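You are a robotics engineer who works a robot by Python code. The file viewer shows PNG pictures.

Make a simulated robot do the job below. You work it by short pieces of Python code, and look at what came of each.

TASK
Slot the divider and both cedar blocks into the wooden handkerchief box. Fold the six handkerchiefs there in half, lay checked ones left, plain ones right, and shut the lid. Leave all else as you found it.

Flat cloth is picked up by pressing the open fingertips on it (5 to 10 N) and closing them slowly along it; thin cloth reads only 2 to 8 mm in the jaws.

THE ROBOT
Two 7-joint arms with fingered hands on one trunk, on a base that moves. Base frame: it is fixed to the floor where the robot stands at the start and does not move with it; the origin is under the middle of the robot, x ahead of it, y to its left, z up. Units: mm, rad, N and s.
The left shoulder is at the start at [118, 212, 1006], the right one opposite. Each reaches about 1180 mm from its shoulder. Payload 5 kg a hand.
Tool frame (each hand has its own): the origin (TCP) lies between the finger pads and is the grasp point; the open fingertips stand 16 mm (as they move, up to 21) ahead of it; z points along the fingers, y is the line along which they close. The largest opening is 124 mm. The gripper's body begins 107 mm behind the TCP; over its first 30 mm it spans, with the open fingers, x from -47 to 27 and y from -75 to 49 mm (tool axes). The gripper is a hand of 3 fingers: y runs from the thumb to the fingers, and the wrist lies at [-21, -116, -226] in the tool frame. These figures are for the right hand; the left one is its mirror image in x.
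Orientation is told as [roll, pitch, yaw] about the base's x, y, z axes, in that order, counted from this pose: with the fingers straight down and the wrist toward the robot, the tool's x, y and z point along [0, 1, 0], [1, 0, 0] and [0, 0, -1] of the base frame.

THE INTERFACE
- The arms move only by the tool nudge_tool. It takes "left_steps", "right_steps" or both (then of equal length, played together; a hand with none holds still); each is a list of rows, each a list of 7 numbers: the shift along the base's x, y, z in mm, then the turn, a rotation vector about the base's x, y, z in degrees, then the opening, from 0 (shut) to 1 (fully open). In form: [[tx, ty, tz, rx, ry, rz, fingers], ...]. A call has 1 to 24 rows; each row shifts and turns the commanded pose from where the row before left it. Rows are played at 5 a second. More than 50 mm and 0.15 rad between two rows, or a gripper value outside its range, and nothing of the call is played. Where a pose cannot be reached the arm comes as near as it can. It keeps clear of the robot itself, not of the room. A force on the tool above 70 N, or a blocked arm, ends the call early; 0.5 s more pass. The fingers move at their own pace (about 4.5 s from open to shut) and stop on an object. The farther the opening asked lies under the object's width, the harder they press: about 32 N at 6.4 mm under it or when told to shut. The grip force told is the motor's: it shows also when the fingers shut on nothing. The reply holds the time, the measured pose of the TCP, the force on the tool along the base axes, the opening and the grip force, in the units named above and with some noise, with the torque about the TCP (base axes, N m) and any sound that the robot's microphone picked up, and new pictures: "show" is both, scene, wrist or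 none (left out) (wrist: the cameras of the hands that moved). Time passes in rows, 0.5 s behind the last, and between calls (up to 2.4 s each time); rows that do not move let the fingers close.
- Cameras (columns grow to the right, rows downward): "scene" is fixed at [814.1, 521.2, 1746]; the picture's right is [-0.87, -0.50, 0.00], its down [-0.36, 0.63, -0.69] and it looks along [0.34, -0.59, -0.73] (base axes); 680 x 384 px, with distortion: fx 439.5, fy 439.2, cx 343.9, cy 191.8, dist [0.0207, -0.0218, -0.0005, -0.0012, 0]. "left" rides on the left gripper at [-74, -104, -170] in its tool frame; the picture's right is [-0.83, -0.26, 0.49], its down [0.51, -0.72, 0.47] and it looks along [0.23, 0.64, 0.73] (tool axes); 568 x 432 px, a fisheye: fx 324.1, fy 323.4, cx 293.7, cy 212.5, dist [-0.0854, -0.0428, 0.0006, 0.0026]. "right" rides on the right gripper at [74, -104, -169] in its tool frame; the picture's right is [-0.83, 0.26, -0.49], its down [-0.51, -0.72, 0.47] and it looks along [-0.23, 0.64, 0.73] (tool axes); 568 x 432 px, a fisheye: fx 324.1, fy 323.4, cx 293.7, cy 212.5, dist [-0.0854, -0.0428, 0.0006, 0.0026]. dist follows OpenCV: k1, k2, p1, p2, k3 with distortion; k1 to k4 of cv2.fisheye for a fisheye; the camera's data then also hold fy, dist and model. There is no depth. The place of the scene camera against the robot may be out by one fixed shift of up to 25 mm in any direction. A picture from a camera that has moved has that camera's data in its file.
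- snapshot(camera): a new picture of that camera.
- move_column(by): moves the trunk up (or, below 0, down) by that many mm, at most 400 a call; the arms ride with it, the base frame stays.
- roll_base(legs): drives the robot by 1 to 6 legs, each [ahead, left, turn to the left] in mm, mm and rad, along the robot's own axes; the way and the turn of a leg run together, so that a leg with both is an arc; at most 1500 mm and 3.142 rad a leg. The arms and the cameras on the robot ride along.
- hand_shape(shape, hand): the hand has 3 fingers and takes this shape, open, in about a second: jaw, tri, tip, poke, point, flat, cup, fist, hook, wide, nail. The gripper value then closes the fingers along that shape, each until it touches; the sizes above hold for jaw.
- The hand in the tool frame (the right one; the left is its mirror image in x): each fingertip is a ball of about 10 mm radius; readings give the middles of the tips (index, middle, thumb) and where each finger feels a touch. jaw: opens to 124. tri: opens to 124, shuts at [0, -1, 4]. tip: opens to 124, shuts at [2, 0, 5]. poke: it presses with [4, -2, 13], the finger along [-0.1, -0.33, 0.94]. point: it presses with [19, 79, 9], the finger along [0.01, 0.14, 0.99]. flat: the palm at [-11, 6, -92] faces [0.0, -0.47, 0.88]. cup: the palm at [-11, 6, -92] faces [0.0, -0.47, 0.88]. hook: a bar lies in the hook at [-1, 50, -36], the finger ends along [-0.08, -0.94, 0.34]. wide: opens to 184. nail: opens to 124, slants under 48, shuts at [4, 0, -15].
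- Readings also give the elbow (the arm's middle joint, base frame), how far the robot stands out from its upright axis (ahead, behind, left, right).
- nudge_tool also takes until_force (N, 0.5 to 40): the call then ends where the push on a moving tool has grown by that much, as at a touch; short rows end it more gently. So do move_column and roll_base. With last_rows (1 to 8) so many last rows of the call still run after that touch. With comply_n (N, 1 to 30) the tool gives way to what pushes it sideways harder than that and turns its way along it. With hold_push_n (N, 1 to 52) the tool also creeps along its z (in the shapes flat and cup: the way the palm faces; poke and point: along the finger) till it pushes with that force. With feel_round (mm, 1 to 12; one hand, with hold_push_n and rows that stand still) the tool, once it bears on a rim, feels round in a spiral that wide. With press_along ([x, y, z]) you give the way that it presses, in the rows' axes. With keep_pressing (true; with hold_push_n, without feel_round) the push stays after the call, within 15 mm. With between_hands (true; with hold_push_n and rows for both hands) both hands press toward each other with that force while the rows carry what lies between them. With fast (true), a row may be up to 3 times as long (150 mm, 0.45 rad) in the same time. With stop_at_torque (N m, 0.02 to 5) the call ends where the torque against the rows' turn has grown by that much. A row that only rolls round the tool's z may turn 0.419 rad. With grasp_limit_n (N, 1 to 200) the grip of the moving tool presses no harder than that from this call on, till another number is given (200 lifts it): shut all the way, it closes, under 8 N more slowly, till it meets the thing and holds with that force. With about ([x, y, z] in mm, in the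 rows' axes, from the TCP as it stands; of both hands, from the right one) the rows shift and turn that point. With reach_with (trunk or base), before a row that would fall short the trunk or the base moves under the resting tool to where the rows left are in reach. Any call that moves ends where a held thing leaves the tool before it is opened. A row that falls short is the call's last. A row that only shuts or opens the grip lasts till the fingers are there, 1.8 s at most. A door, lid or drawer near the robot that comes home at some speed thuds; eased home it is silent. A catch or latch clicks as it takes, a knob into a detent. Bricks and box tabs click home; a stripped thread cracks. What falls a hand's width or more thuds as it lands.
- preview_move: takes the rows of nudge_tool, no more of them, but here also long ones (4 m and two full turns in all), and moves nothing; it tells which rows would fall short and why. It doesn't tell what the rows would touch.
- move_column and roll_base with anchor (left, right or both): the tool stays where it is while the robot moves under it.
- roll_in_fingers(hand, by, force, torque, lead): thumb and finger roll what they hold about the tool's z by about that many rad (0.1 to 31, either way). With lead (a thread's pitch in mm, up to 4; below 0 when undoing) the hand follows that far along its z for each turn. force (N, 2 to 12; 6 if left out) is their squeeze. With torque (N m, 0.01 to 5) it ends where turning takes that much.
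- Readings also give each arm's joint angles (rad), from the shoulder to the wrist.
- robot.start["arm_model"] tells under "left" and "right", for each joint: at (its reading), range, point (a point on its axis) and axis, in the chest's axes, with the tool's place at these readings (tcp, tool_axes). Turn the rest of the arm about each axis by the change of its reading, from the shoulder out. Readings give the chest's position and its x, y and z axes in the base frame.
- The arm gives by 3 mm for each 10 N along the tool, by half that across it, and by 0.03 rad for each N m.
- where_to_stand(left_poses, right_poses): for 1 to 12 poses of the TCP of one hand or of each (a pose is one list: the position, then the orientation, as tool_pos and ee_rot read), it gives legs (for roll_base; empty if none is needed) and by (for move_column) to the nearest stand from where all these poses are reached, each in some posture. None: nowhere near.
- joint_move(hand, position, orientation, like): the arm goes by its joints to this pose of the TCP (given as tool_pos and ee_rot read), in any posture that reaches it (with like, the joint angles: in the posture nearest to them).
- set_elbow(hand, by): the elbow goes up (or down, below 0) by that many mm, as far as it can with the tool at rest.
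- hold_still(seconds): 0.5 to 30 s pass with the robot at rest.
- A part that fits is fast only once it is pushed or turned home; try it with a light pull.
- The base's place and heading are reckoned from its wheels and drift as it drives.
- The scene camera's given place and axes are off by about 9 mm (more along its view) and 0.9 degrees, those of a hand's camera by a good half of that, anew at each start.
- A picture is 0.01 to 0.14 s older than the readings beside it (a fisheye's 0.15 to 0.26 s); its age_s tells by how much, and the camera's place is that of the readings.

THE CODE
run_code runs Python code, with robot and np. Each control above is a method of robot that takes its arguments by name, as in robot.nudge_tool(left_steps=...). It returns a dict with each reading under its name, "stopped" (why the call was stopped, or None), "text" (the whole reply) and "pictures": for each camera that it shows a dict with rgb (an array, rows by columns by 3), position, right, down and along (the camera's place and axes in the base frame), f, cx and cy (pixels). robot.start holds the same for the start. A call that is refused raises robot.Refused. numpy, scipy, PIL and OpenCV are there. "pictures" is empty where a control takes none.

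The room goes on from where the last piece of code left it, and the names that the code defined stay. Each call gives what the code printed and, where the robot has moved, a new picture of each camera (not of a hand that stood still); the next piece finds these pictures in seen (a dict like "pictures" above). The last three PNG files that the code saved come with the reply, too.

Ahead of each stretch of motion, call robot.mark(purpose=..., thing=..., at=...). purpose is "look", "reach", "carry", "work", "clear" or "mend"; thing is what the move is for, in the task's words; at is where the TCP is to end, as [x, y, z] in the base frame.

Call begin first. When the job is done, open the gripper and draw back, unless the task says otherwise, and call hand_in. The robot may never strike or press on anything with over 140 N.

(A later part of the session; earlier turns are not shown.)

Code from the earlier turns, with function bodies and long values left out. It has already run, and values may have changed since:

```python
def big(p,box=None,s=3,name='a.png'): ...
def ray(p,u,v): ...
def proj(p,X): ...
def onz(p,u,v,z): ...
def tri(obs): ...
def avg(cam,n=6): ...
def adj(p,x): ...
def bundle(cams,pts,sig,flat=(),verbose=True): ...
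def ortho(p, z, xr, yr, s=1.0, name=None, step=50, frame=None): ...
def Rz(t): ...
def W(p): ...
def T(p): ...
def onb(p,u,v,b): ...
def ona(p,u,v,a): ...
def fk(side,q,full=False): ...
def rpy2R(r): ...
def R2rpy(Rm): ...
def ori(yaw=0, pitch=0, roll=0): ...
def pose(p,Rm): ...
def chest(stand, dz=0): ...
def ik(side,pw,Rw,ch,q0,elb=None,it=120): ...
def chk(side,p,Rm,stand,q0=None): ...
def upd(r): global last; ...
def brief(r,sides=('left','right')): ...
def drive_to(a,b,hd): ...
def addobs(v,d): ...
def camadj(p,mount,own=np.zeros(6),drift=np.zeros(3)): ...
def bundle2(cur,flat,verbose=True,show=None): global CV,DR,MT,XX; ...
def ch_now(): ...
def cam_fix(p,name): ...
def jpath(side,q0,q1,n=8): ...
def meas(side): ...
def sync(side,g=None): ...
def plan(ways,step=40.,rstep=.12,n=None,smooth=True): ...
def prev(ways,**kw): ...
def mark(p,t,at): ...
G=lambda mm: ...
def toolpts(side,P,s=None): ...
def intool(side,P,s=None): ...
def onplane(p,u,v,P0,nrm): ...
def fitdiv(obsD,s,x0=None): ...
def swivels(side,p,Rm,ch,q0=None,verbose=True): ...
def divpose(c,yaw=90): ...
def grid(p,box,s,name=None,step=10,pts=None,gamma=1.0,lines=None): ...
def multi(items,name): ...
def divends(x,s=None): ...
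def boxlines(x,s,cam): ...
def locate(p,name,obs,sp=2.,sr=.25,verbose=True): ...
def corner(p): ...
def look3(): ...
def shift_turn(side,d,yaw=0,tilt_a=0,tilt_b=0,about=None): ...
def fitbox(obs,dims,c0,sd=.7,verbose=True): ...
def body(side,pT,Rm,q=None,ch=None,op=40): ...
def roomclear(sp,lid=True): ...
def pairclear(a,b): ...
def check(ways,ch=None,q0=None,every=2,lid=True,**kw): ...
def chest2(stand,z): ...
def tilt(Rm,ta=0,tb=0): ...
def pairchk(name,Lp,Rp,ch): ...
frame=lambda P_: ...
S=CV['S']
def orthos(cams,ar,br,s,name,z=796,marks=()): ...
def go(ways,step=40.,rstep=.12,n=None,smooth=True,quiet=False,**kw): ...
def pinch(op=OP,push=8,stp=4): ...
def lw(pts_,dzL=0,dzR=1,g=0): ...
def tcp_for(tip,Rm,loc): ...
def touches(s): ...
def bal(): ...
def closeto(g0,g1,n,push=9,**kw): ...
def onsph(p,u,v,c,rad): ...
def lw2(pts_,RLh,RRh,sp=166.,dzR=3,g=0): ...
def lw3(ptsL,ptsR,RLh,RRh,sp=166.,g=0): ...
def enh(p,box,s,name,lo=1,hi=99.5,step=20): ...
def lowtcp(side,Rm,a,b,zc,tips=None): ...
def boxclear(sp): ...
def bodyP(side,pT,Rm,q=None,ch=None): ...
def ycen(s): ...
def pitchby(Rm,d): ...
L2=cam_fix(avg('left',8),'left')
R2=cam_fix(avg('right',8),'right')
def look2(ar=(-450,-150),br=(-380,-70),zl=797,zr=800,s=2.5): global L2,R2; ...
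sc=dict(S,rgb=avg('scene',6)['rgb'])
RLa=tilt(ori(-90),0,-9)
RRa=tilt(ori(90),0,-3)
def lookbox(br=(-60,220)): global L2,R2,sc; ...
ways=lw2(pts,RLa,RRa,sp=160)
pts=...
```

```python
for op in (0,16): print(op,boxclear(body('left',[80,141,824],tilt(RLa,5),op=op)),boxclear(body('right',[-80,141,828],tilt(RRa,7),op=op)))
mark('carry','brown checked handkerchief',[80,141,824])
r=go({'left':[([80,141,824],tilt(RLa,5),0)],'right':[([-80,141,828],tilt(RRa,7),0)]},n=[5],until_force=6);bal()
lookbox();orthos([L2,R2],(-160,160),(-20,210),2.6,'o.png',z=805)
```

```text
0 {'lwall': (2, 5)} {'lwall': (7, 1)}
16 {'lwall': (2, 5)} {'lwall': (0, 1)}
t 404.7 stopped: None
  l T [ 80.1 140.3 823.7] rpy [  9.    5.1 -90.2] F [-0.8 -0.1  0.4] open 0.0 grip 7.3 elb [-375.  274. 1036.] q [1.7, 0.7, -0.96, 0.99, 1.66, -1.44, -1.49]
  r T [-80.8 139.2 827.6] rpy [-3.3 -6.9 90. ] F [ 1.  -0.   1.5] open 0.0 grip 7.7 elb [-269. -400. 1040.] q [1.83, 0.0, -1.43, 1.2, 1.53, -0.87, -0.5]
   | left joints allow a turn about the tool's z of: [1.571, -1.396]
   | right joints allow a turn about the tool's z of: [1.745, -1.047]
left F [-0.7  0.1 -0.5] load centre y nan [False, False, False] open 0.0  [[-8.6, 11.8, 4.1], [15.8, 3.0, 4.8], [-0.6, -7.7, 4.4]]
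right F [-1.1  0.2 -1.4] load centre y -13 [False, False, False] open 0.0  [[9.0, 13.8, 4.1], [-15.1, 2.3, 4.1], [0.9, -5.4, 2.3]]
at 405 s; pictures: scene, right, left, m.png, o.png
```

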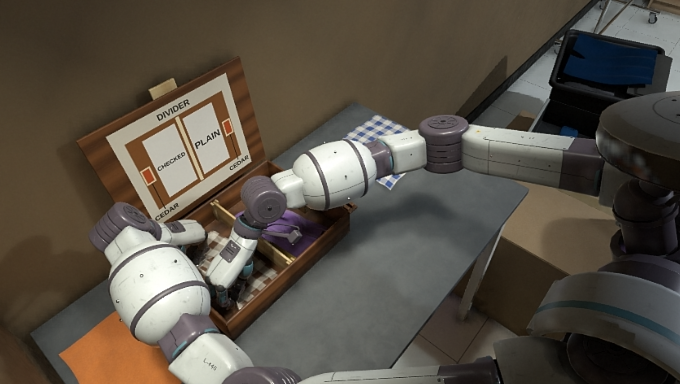

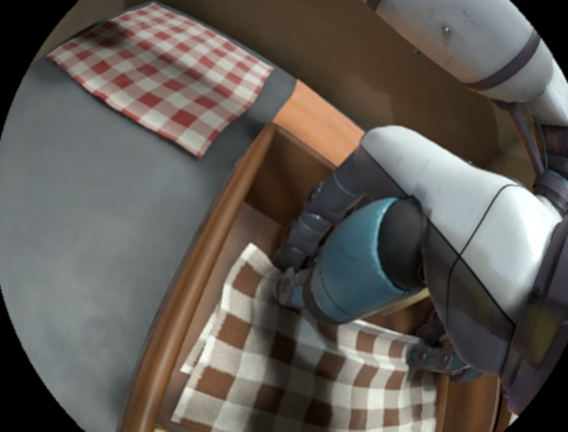

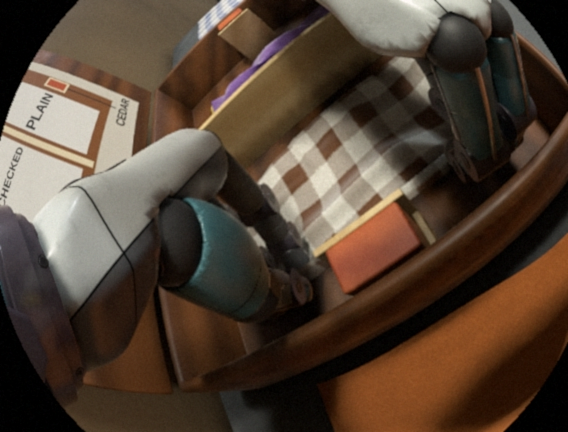

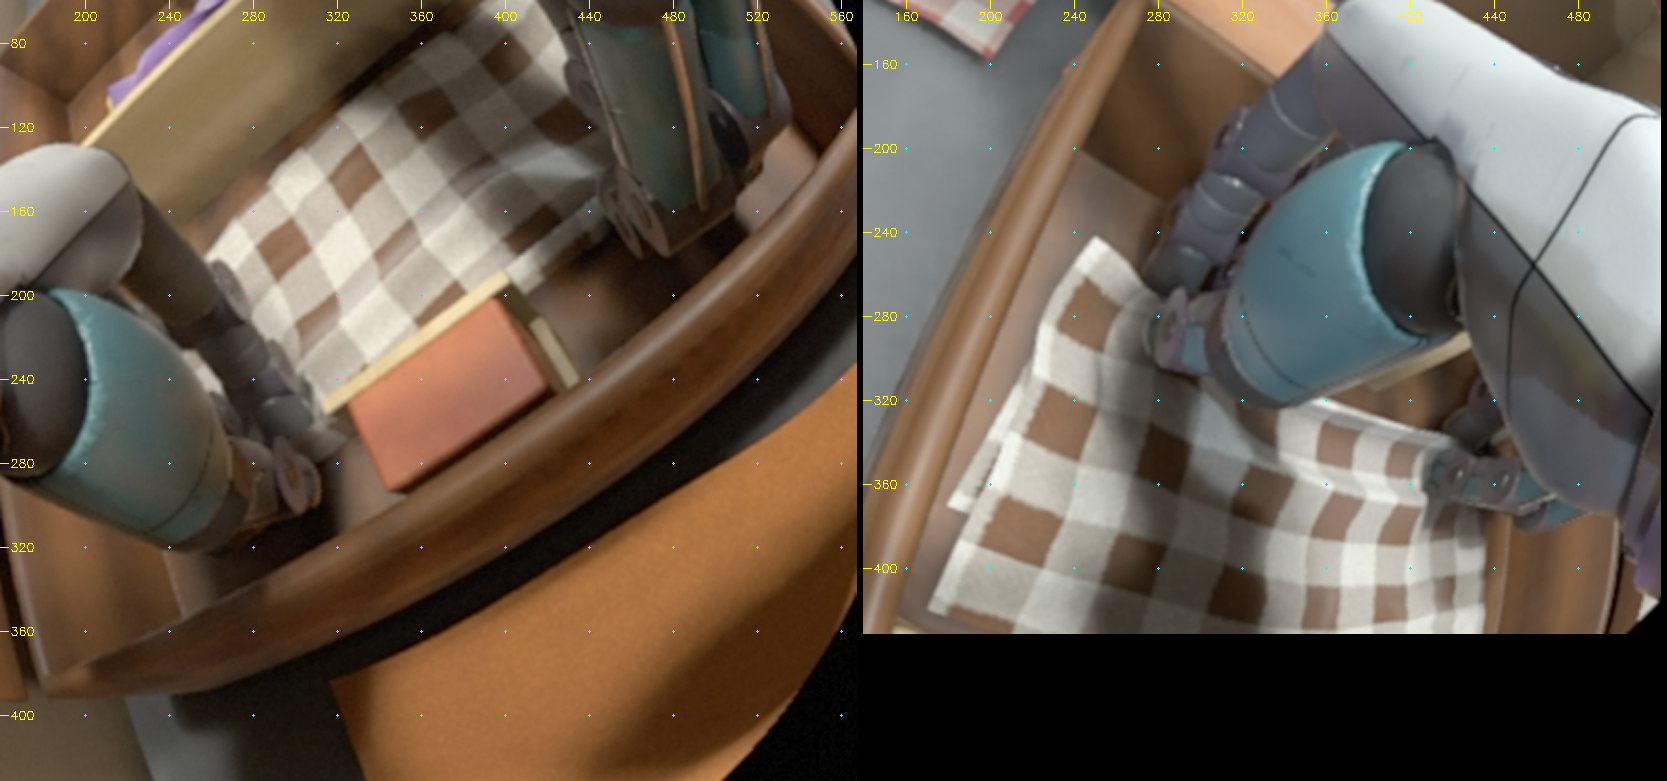

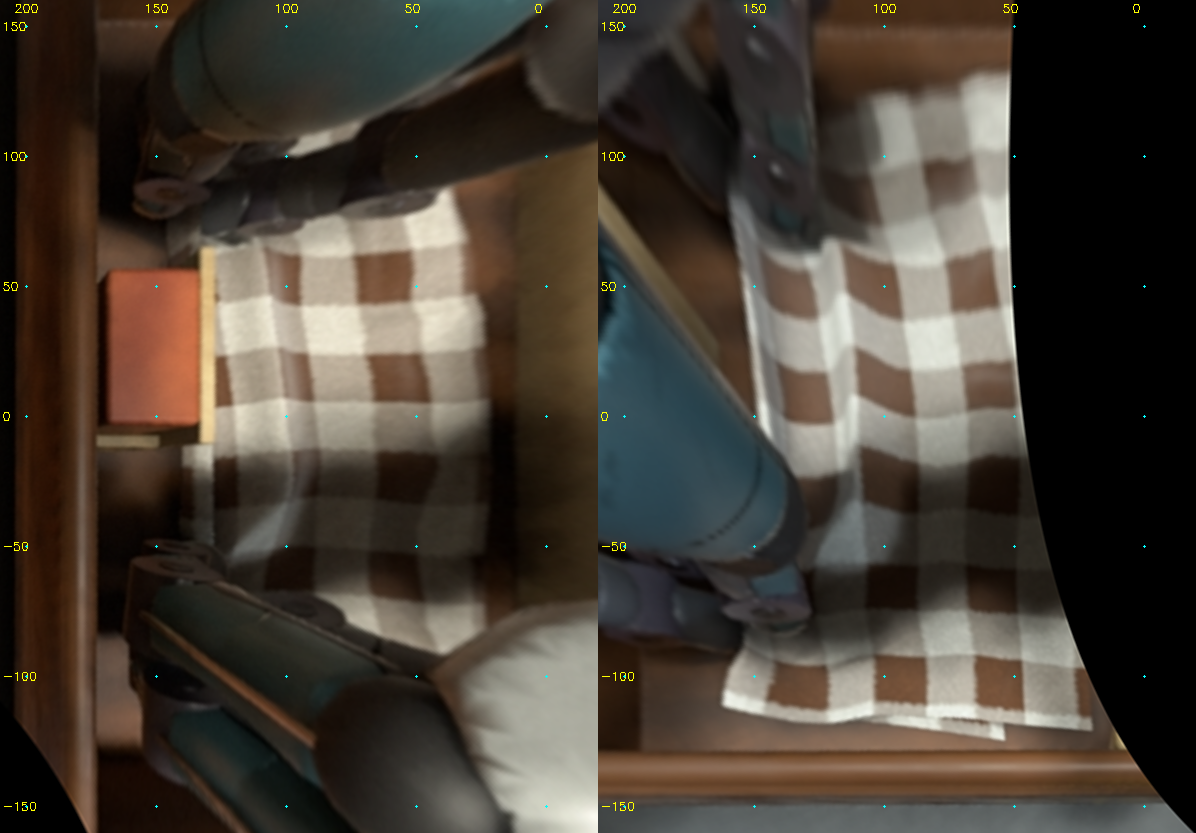

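```python
mark('clear','brown checked handkerchief',[60,100,960])
r=go({'left':[(None,None,G(17))],'right':[(None,None,G(17))]},n=[5],quiet=True)
r=go({'left':[([80,139,852],None,G(17)),([70,110,935],tilt(RLa,0),G(30))],'right':[([-80,139,856],None,G(17)),([-95,105,938],tilt(RRa,0),G(30))]},step=[10,25])
lookbox();orthos([L2,R2],(-160,160),(-20,210),2.6,'o.png',z=805)
```

```text
t 408.9 stopped: None
  l T [ 68.9 108.3 935.9] rpy [  9.    0.2 -90.1] F [0.1 0.2 0.3] open 29.5 grip 0.0 elb [-373.  288. 1071.] q [1.79, 0.74, -0.92, 1.1, 1.74, -1.52, -1.34]
  r T [-96.7 103.5 938.3] rpy [-3.1  0.  90. ] F [0.1 0.1 0.2] open 28.1 grip 0.0 elb [-251. -422. 1122.] q [2.01, 0.04, -1.42, 1.33, 1.58, -1.05, -0.35]
   | left joints allow a turn about the tool's z of: [1.745, -1.396]
   | right joints allow a turn about the tool's z of: [1.745, -1.222]
at 409 s; pictures: scene, right, left, m.png, o.png
```

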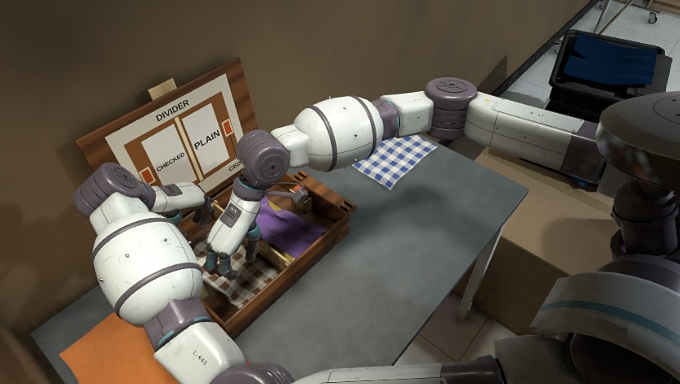

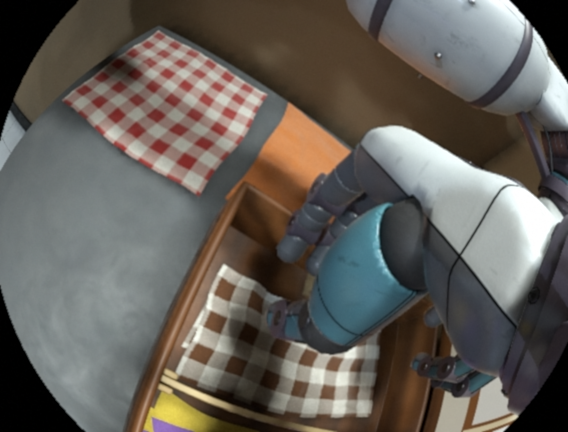

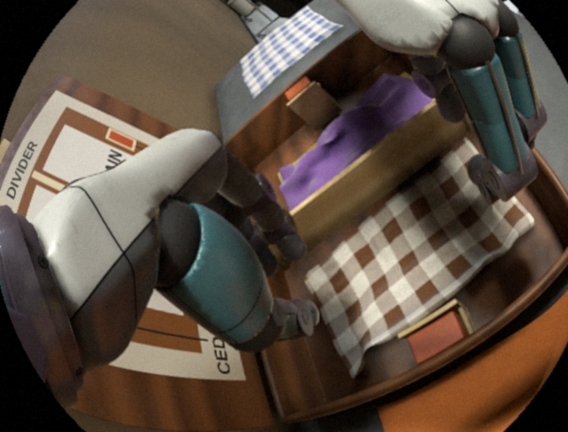

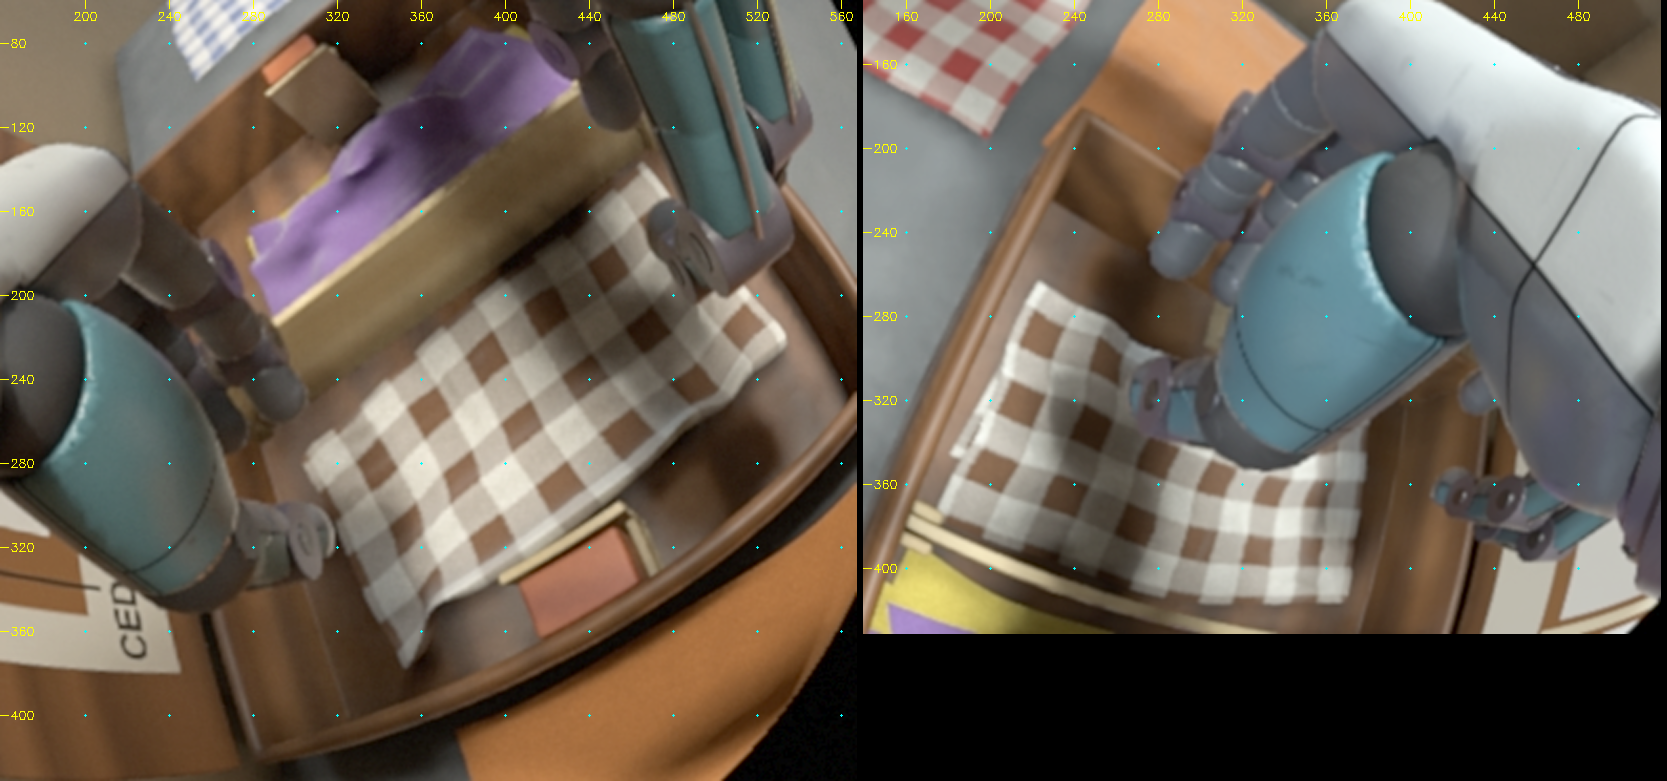

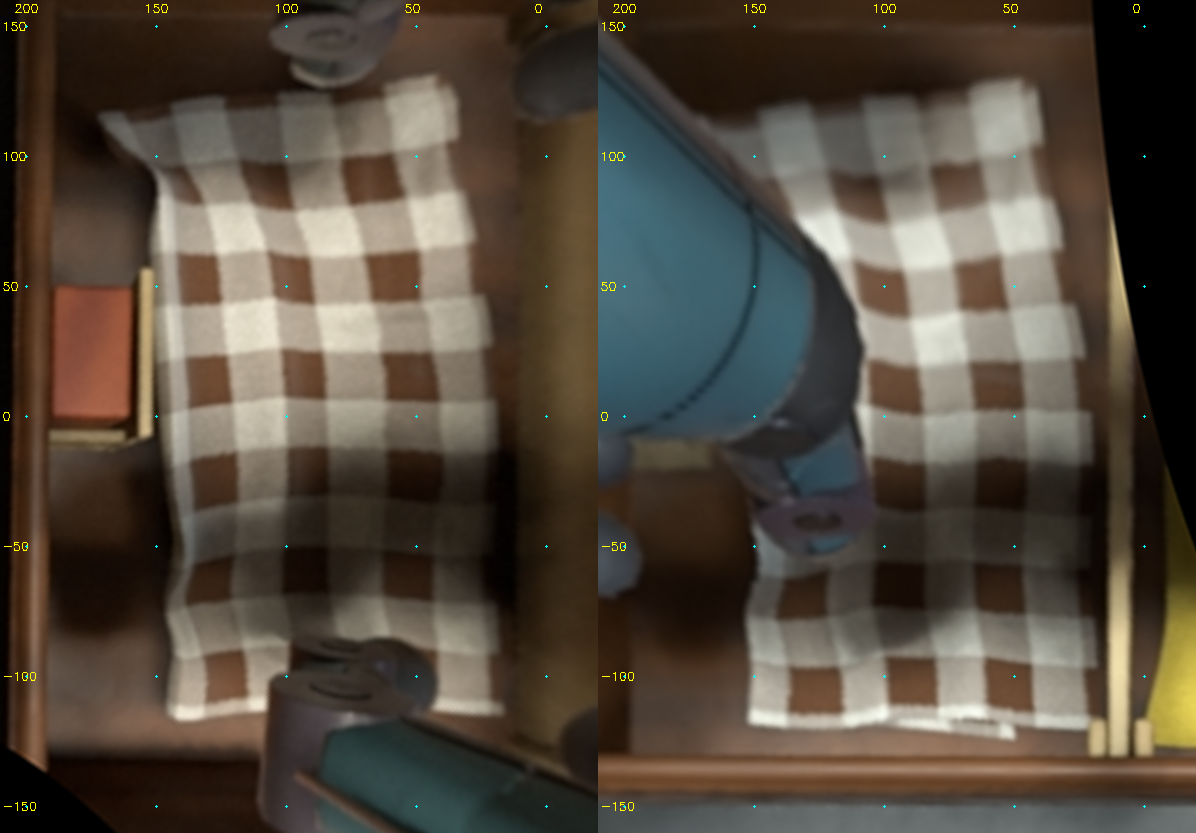

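```python
Rs=tilt(ori(90),18,-3)
p0,off,k=lowtcp('right',Rs,-92,100,826);print(p0,off,k)
p1,_,_=lowtcp('right',Rs,-92,146,822);print(boxclear(body('right',p1,Rs,op=0)),boxclear(body('right',p0,Rs,op=0)))
ways={'right':[(p0+[0,0,45],Rs,0),(p0,Rs,0)]}
check(ways,step=[15,10],every=3);prev(ways,step=[15,10])
```

```text
[-92.4 109.2 833.2] [[-7.9 11.1 -2.1]
 [16.1 11.1 -0.8]
 [ 0.4 -9.2 -7.2]] 2
{'lwall': (1, 1)} {'div': (14, 5)}
0 (66, 14, 7) l e0 elb[-374, 287, 1070] {} | r e0 elb[-253, -431, 1103] {}
3 (84, 2, 8) l e0 elb[-374, 287, 1070] {} | r e0 elb[-266, -460, 1043] {}
6 (87, 2, 8) l e0 elb[-374, 287, 1070] {} | r e0 elb[-277, -467, 1013] {}
9 (92, 1, 8) l e0 elb[-374, 287, 1070] {} | r e0 elb[-282, -465, 999] {}
10 rows; every row is in reach
right fingertips at the last pose, as now bent (base frame): [[1252.0, 218.0, 835.0], [1277.0, 215.0, 837.0], [1253.0, 170.0, 822.0]]
at 409 s; pictures: scene
```

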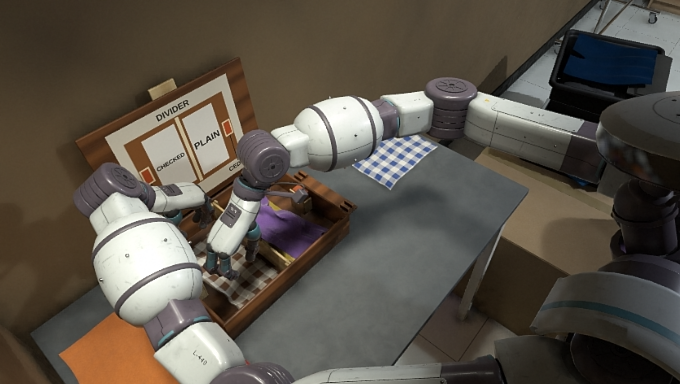

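```python
mark('mend','brown checked handkerchief',p1)
r=go(ways,step=[15,10],quiet=True)
r=go({'right':[(None,None,None)]},n=[7],hold_push_n=2);bal()
print(T(meas('right')[0])[2]+off[2,2])
lookbox();orthos([L2,R2],(-160,160),(-20,210),2.6,'o.png',z=805)
```

```text
t 413.7 stopped: None
  r T [-92.6 109.  829.5] rpy [ -3.  -18.   91.1] F [0.  0.4 0.3] open 0.0 grip 7.6 elb [-284. -464.  994.] q [1.72, 0.13, -1.34, 1.35, 1.59, -0.76, -0.62]
   | left_mean force: [0.25, 0.14, 0.14]
   | right_mean force: [0.01, 0.05, 0.42]
   | right joints allow a turn about the tool's z of: [3.491, -1.222]
left F [ 0.2 -0.1 -0.1] load centre y nan [False, False, False] open 29.5  [[-9.0, 24.9, 6.2], [17.0, 24.6, 5.3], [0.5, -25.5, 3.0]]
right F [-0.   0.5 -0.2] load centre y nan [False, False, False] open 0.0  [[8.7, 4.6, 5.5], [-16.4, 2.8, 4.1], [-1.1, -8.1, 2.7]]
822.3
at 414 s; pictures: scene, right, m.png, o.png
```

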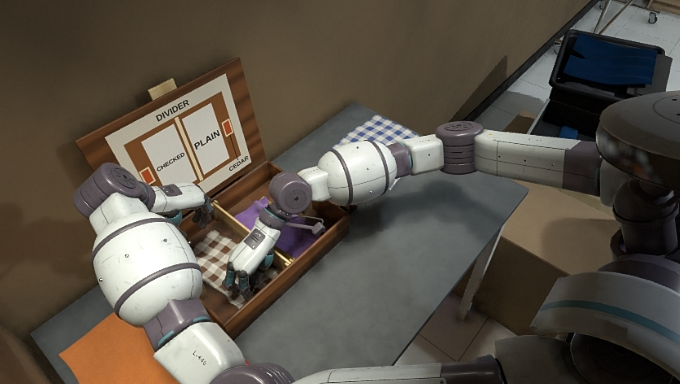

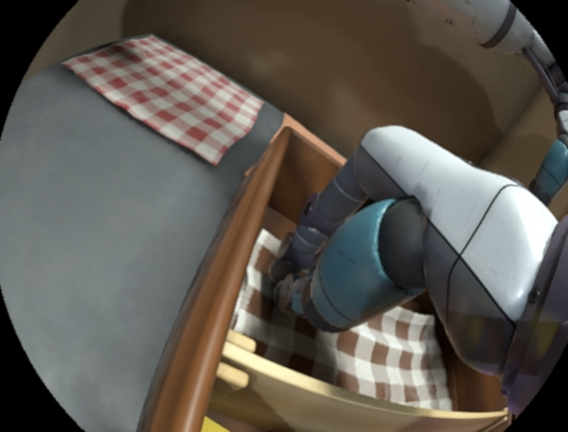

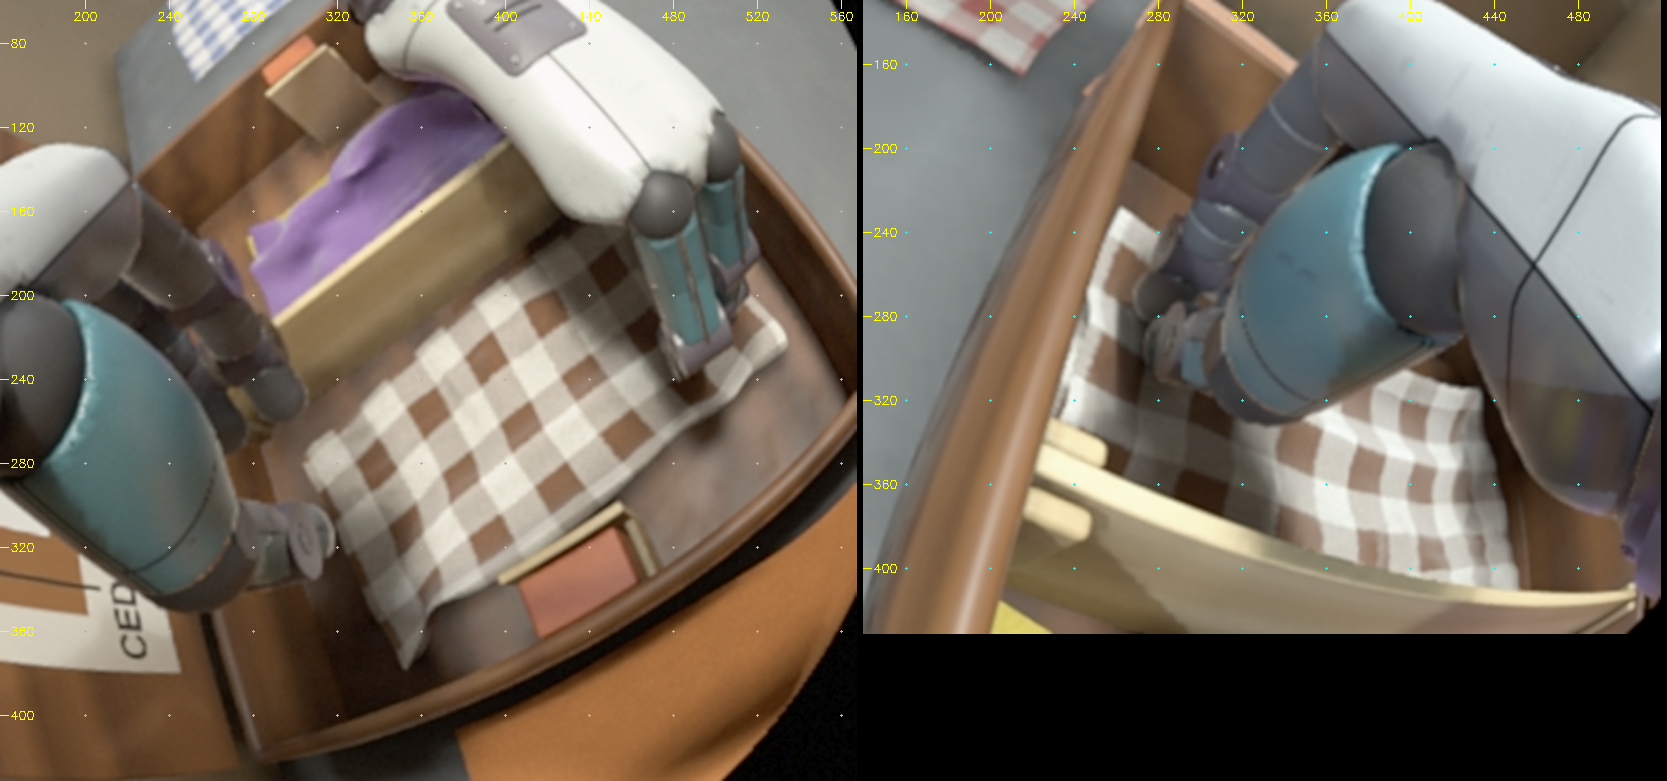

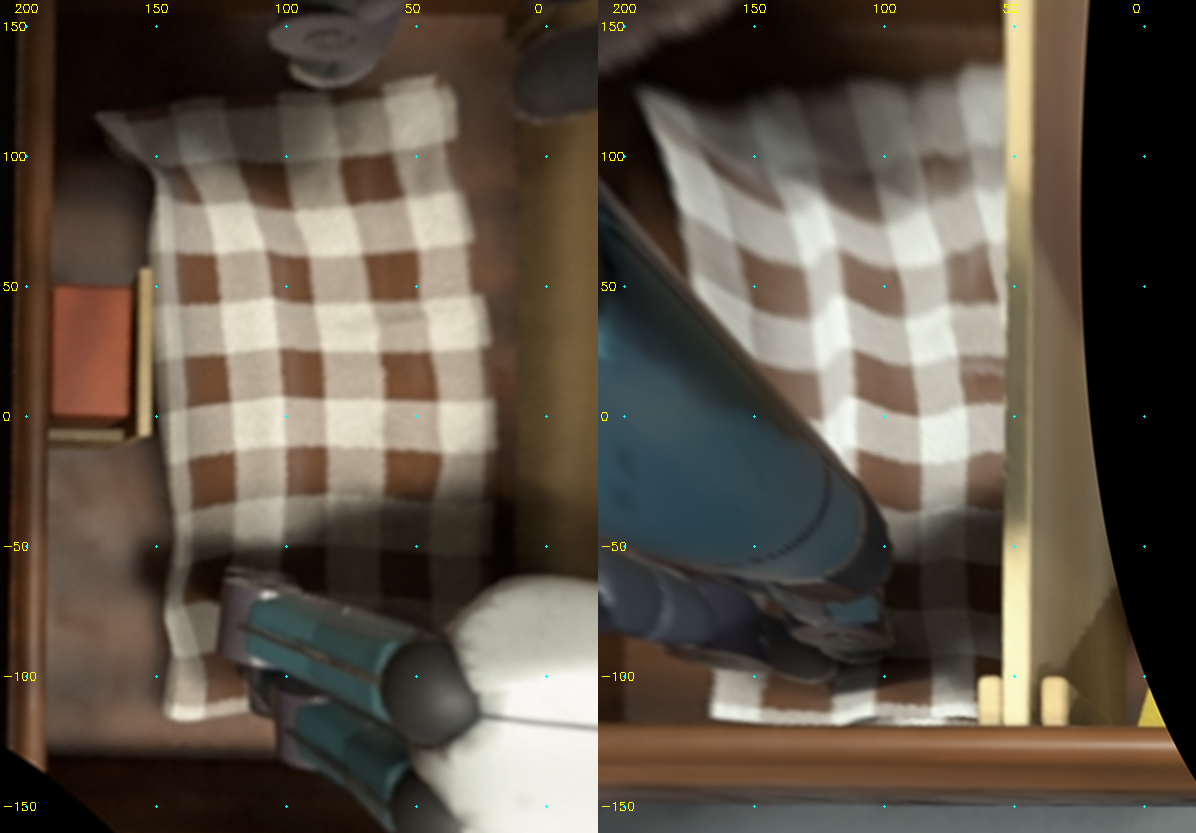

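```python
r=go({'right':[(None,None,None)]},n=[8],hold_push_n=2.5);bal()
print(T(meas('right')[0])[2]-5)
```

```text
t 415.5 stopped: None
  r T [-92.8 109.8 828.1] rpy [ -3.  -18.   91.1] F [ 0.8 -0.1  2.8] open 0.0 grip 7.3 elb [-285. -462.  993.] q [1.72, 0.13, -1.34, 1.35, 1.59, -0.76, -0.62]
   | left_mean force: [0.26, 0.12, 0.13]
   | right_mean force: [0.42, -0.12, 2.15]
   | right joints allow a turn about the tool's z of: [3.491, -1.222]
left F [ 0.1 -0.1 -0.2] load centre y nan [False, False, False] open 29.5  [[-9.0, 24.9, 6.2], [17.0, 24.6, 5.3], [0.5, -25.5, 3.0]]
right F [-1.   0.7 -2.7] load centre y -42 [False, False, False] open 0.0  [[7.7, 4.6, 5.6], [-16.4, 2.8, 4.1], [-1.1, -8.1, 2.7]]
823.1
at 416 s; pictures: scene
```

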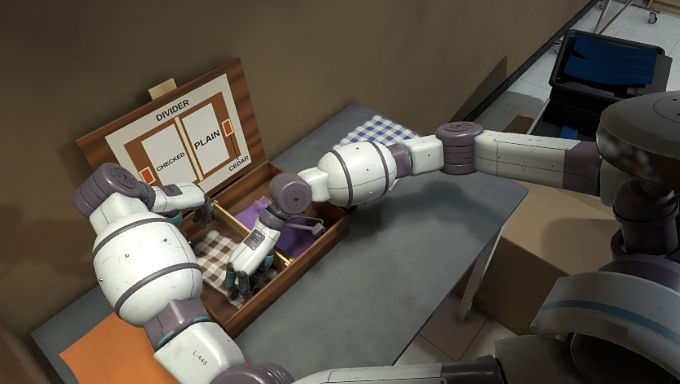

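```python
r=go({'right':[([-92.4,110,831.3],Rs,0),([-92.4,140,831.3],Rs,0)]},step=[2,5],smooth=False);bal()
lookbox();orthos([L2,R2],(-160,160),(-20,210),2.6,'o.png',z=805)
```

```text
t 420.2 stopped: None
  r T [-93.3 140.8 830.5] rpy [ -3.  -18.   91.1] F [0.1 0.  0.3] open 0.0 grip 7.3 elb [-283. -432.  995.] q [1.72, 0.07, -1.34, 1.29, 1.58, -0.76, -0.61]
   | right joints allow a turn about the tool's z of: [2.793, -0.873]
left F [ 0.2 -0.2  0.2] load centre y nan [False, False, False] open 29.5  [[-9.0, 24.9, 6.2], [17.0, 24.6, 5.3], [0.5, -25.5, 3.0]]
right F [-0.1  0.1 -0.3] load centre y nan [False, False, False] open 0.0  [[7.7, 4.6, 5.6], [-16.4, 2.8, 4.1], [-1.1, -8.1, 2.7]]
at 420 s; pictures: scene, right, m.png, o.png
```

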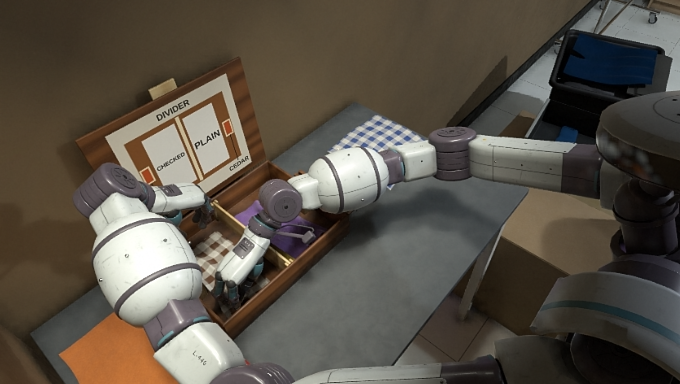

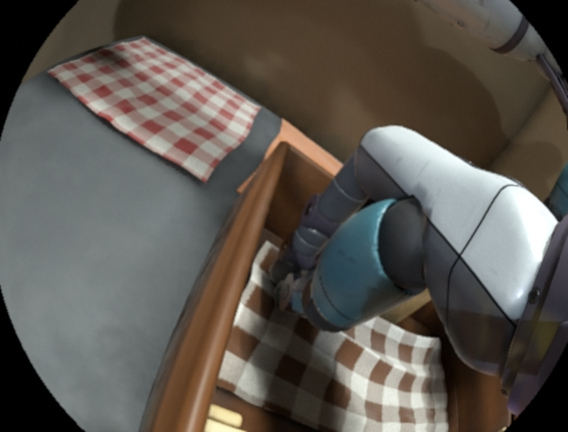

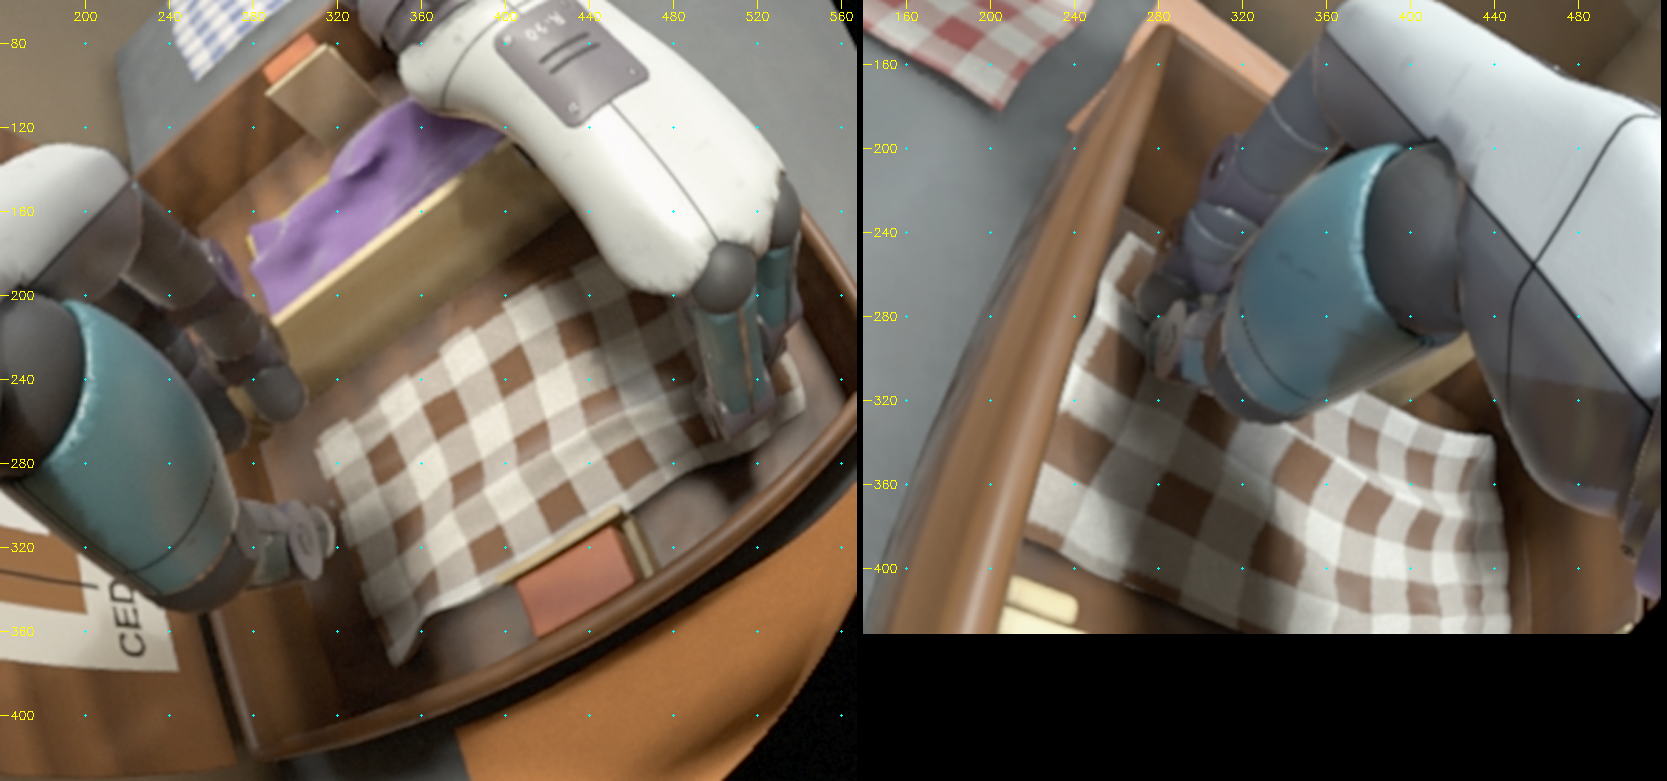

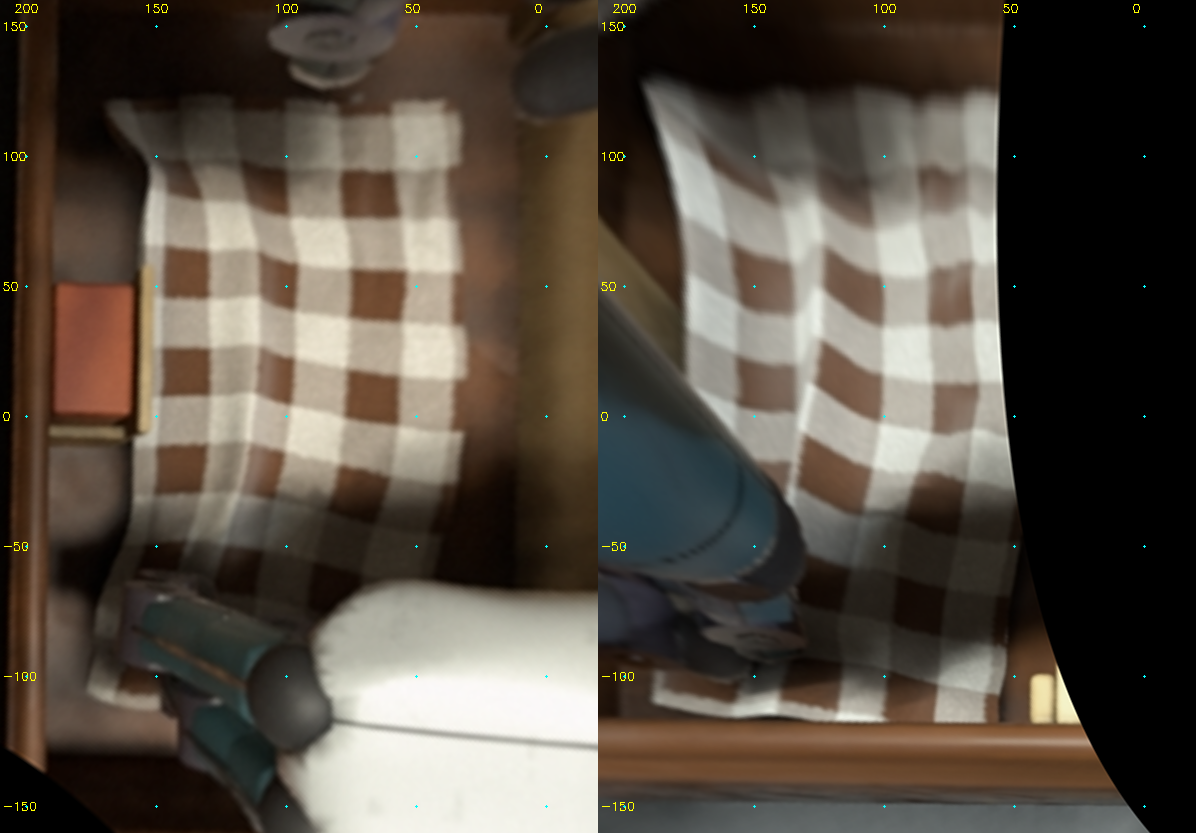

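```python
mark('clear','brown checked handkerchief',[-110,90,950])
r=go({'right':[([-92.4,139,856],Rs,0),([-110,95,945],tilt(ori(90),0,-3),G(46))]},step=[10,25])
lookbox();orthos([L2,R2],(-160,160),(-20,210),2.6,'o.png',z=805)
```

```text
t 422.3 stopped: None
  r T [-110.2   95.8  943.6] rpy [-3.  -0.2 90.2] F [ 0.3 -0.   0.2] open 44.8 grip 0.1 elb [-251. -434. 1120.] q [2.0, 0.07, -1.41, 1.39, 1.56, -1.06, -0.32]
   | right joints allow a turn about the tool's z of: [1.92, -1.571]
at 422 s; pictures: scene, right, m.png, o.png
```

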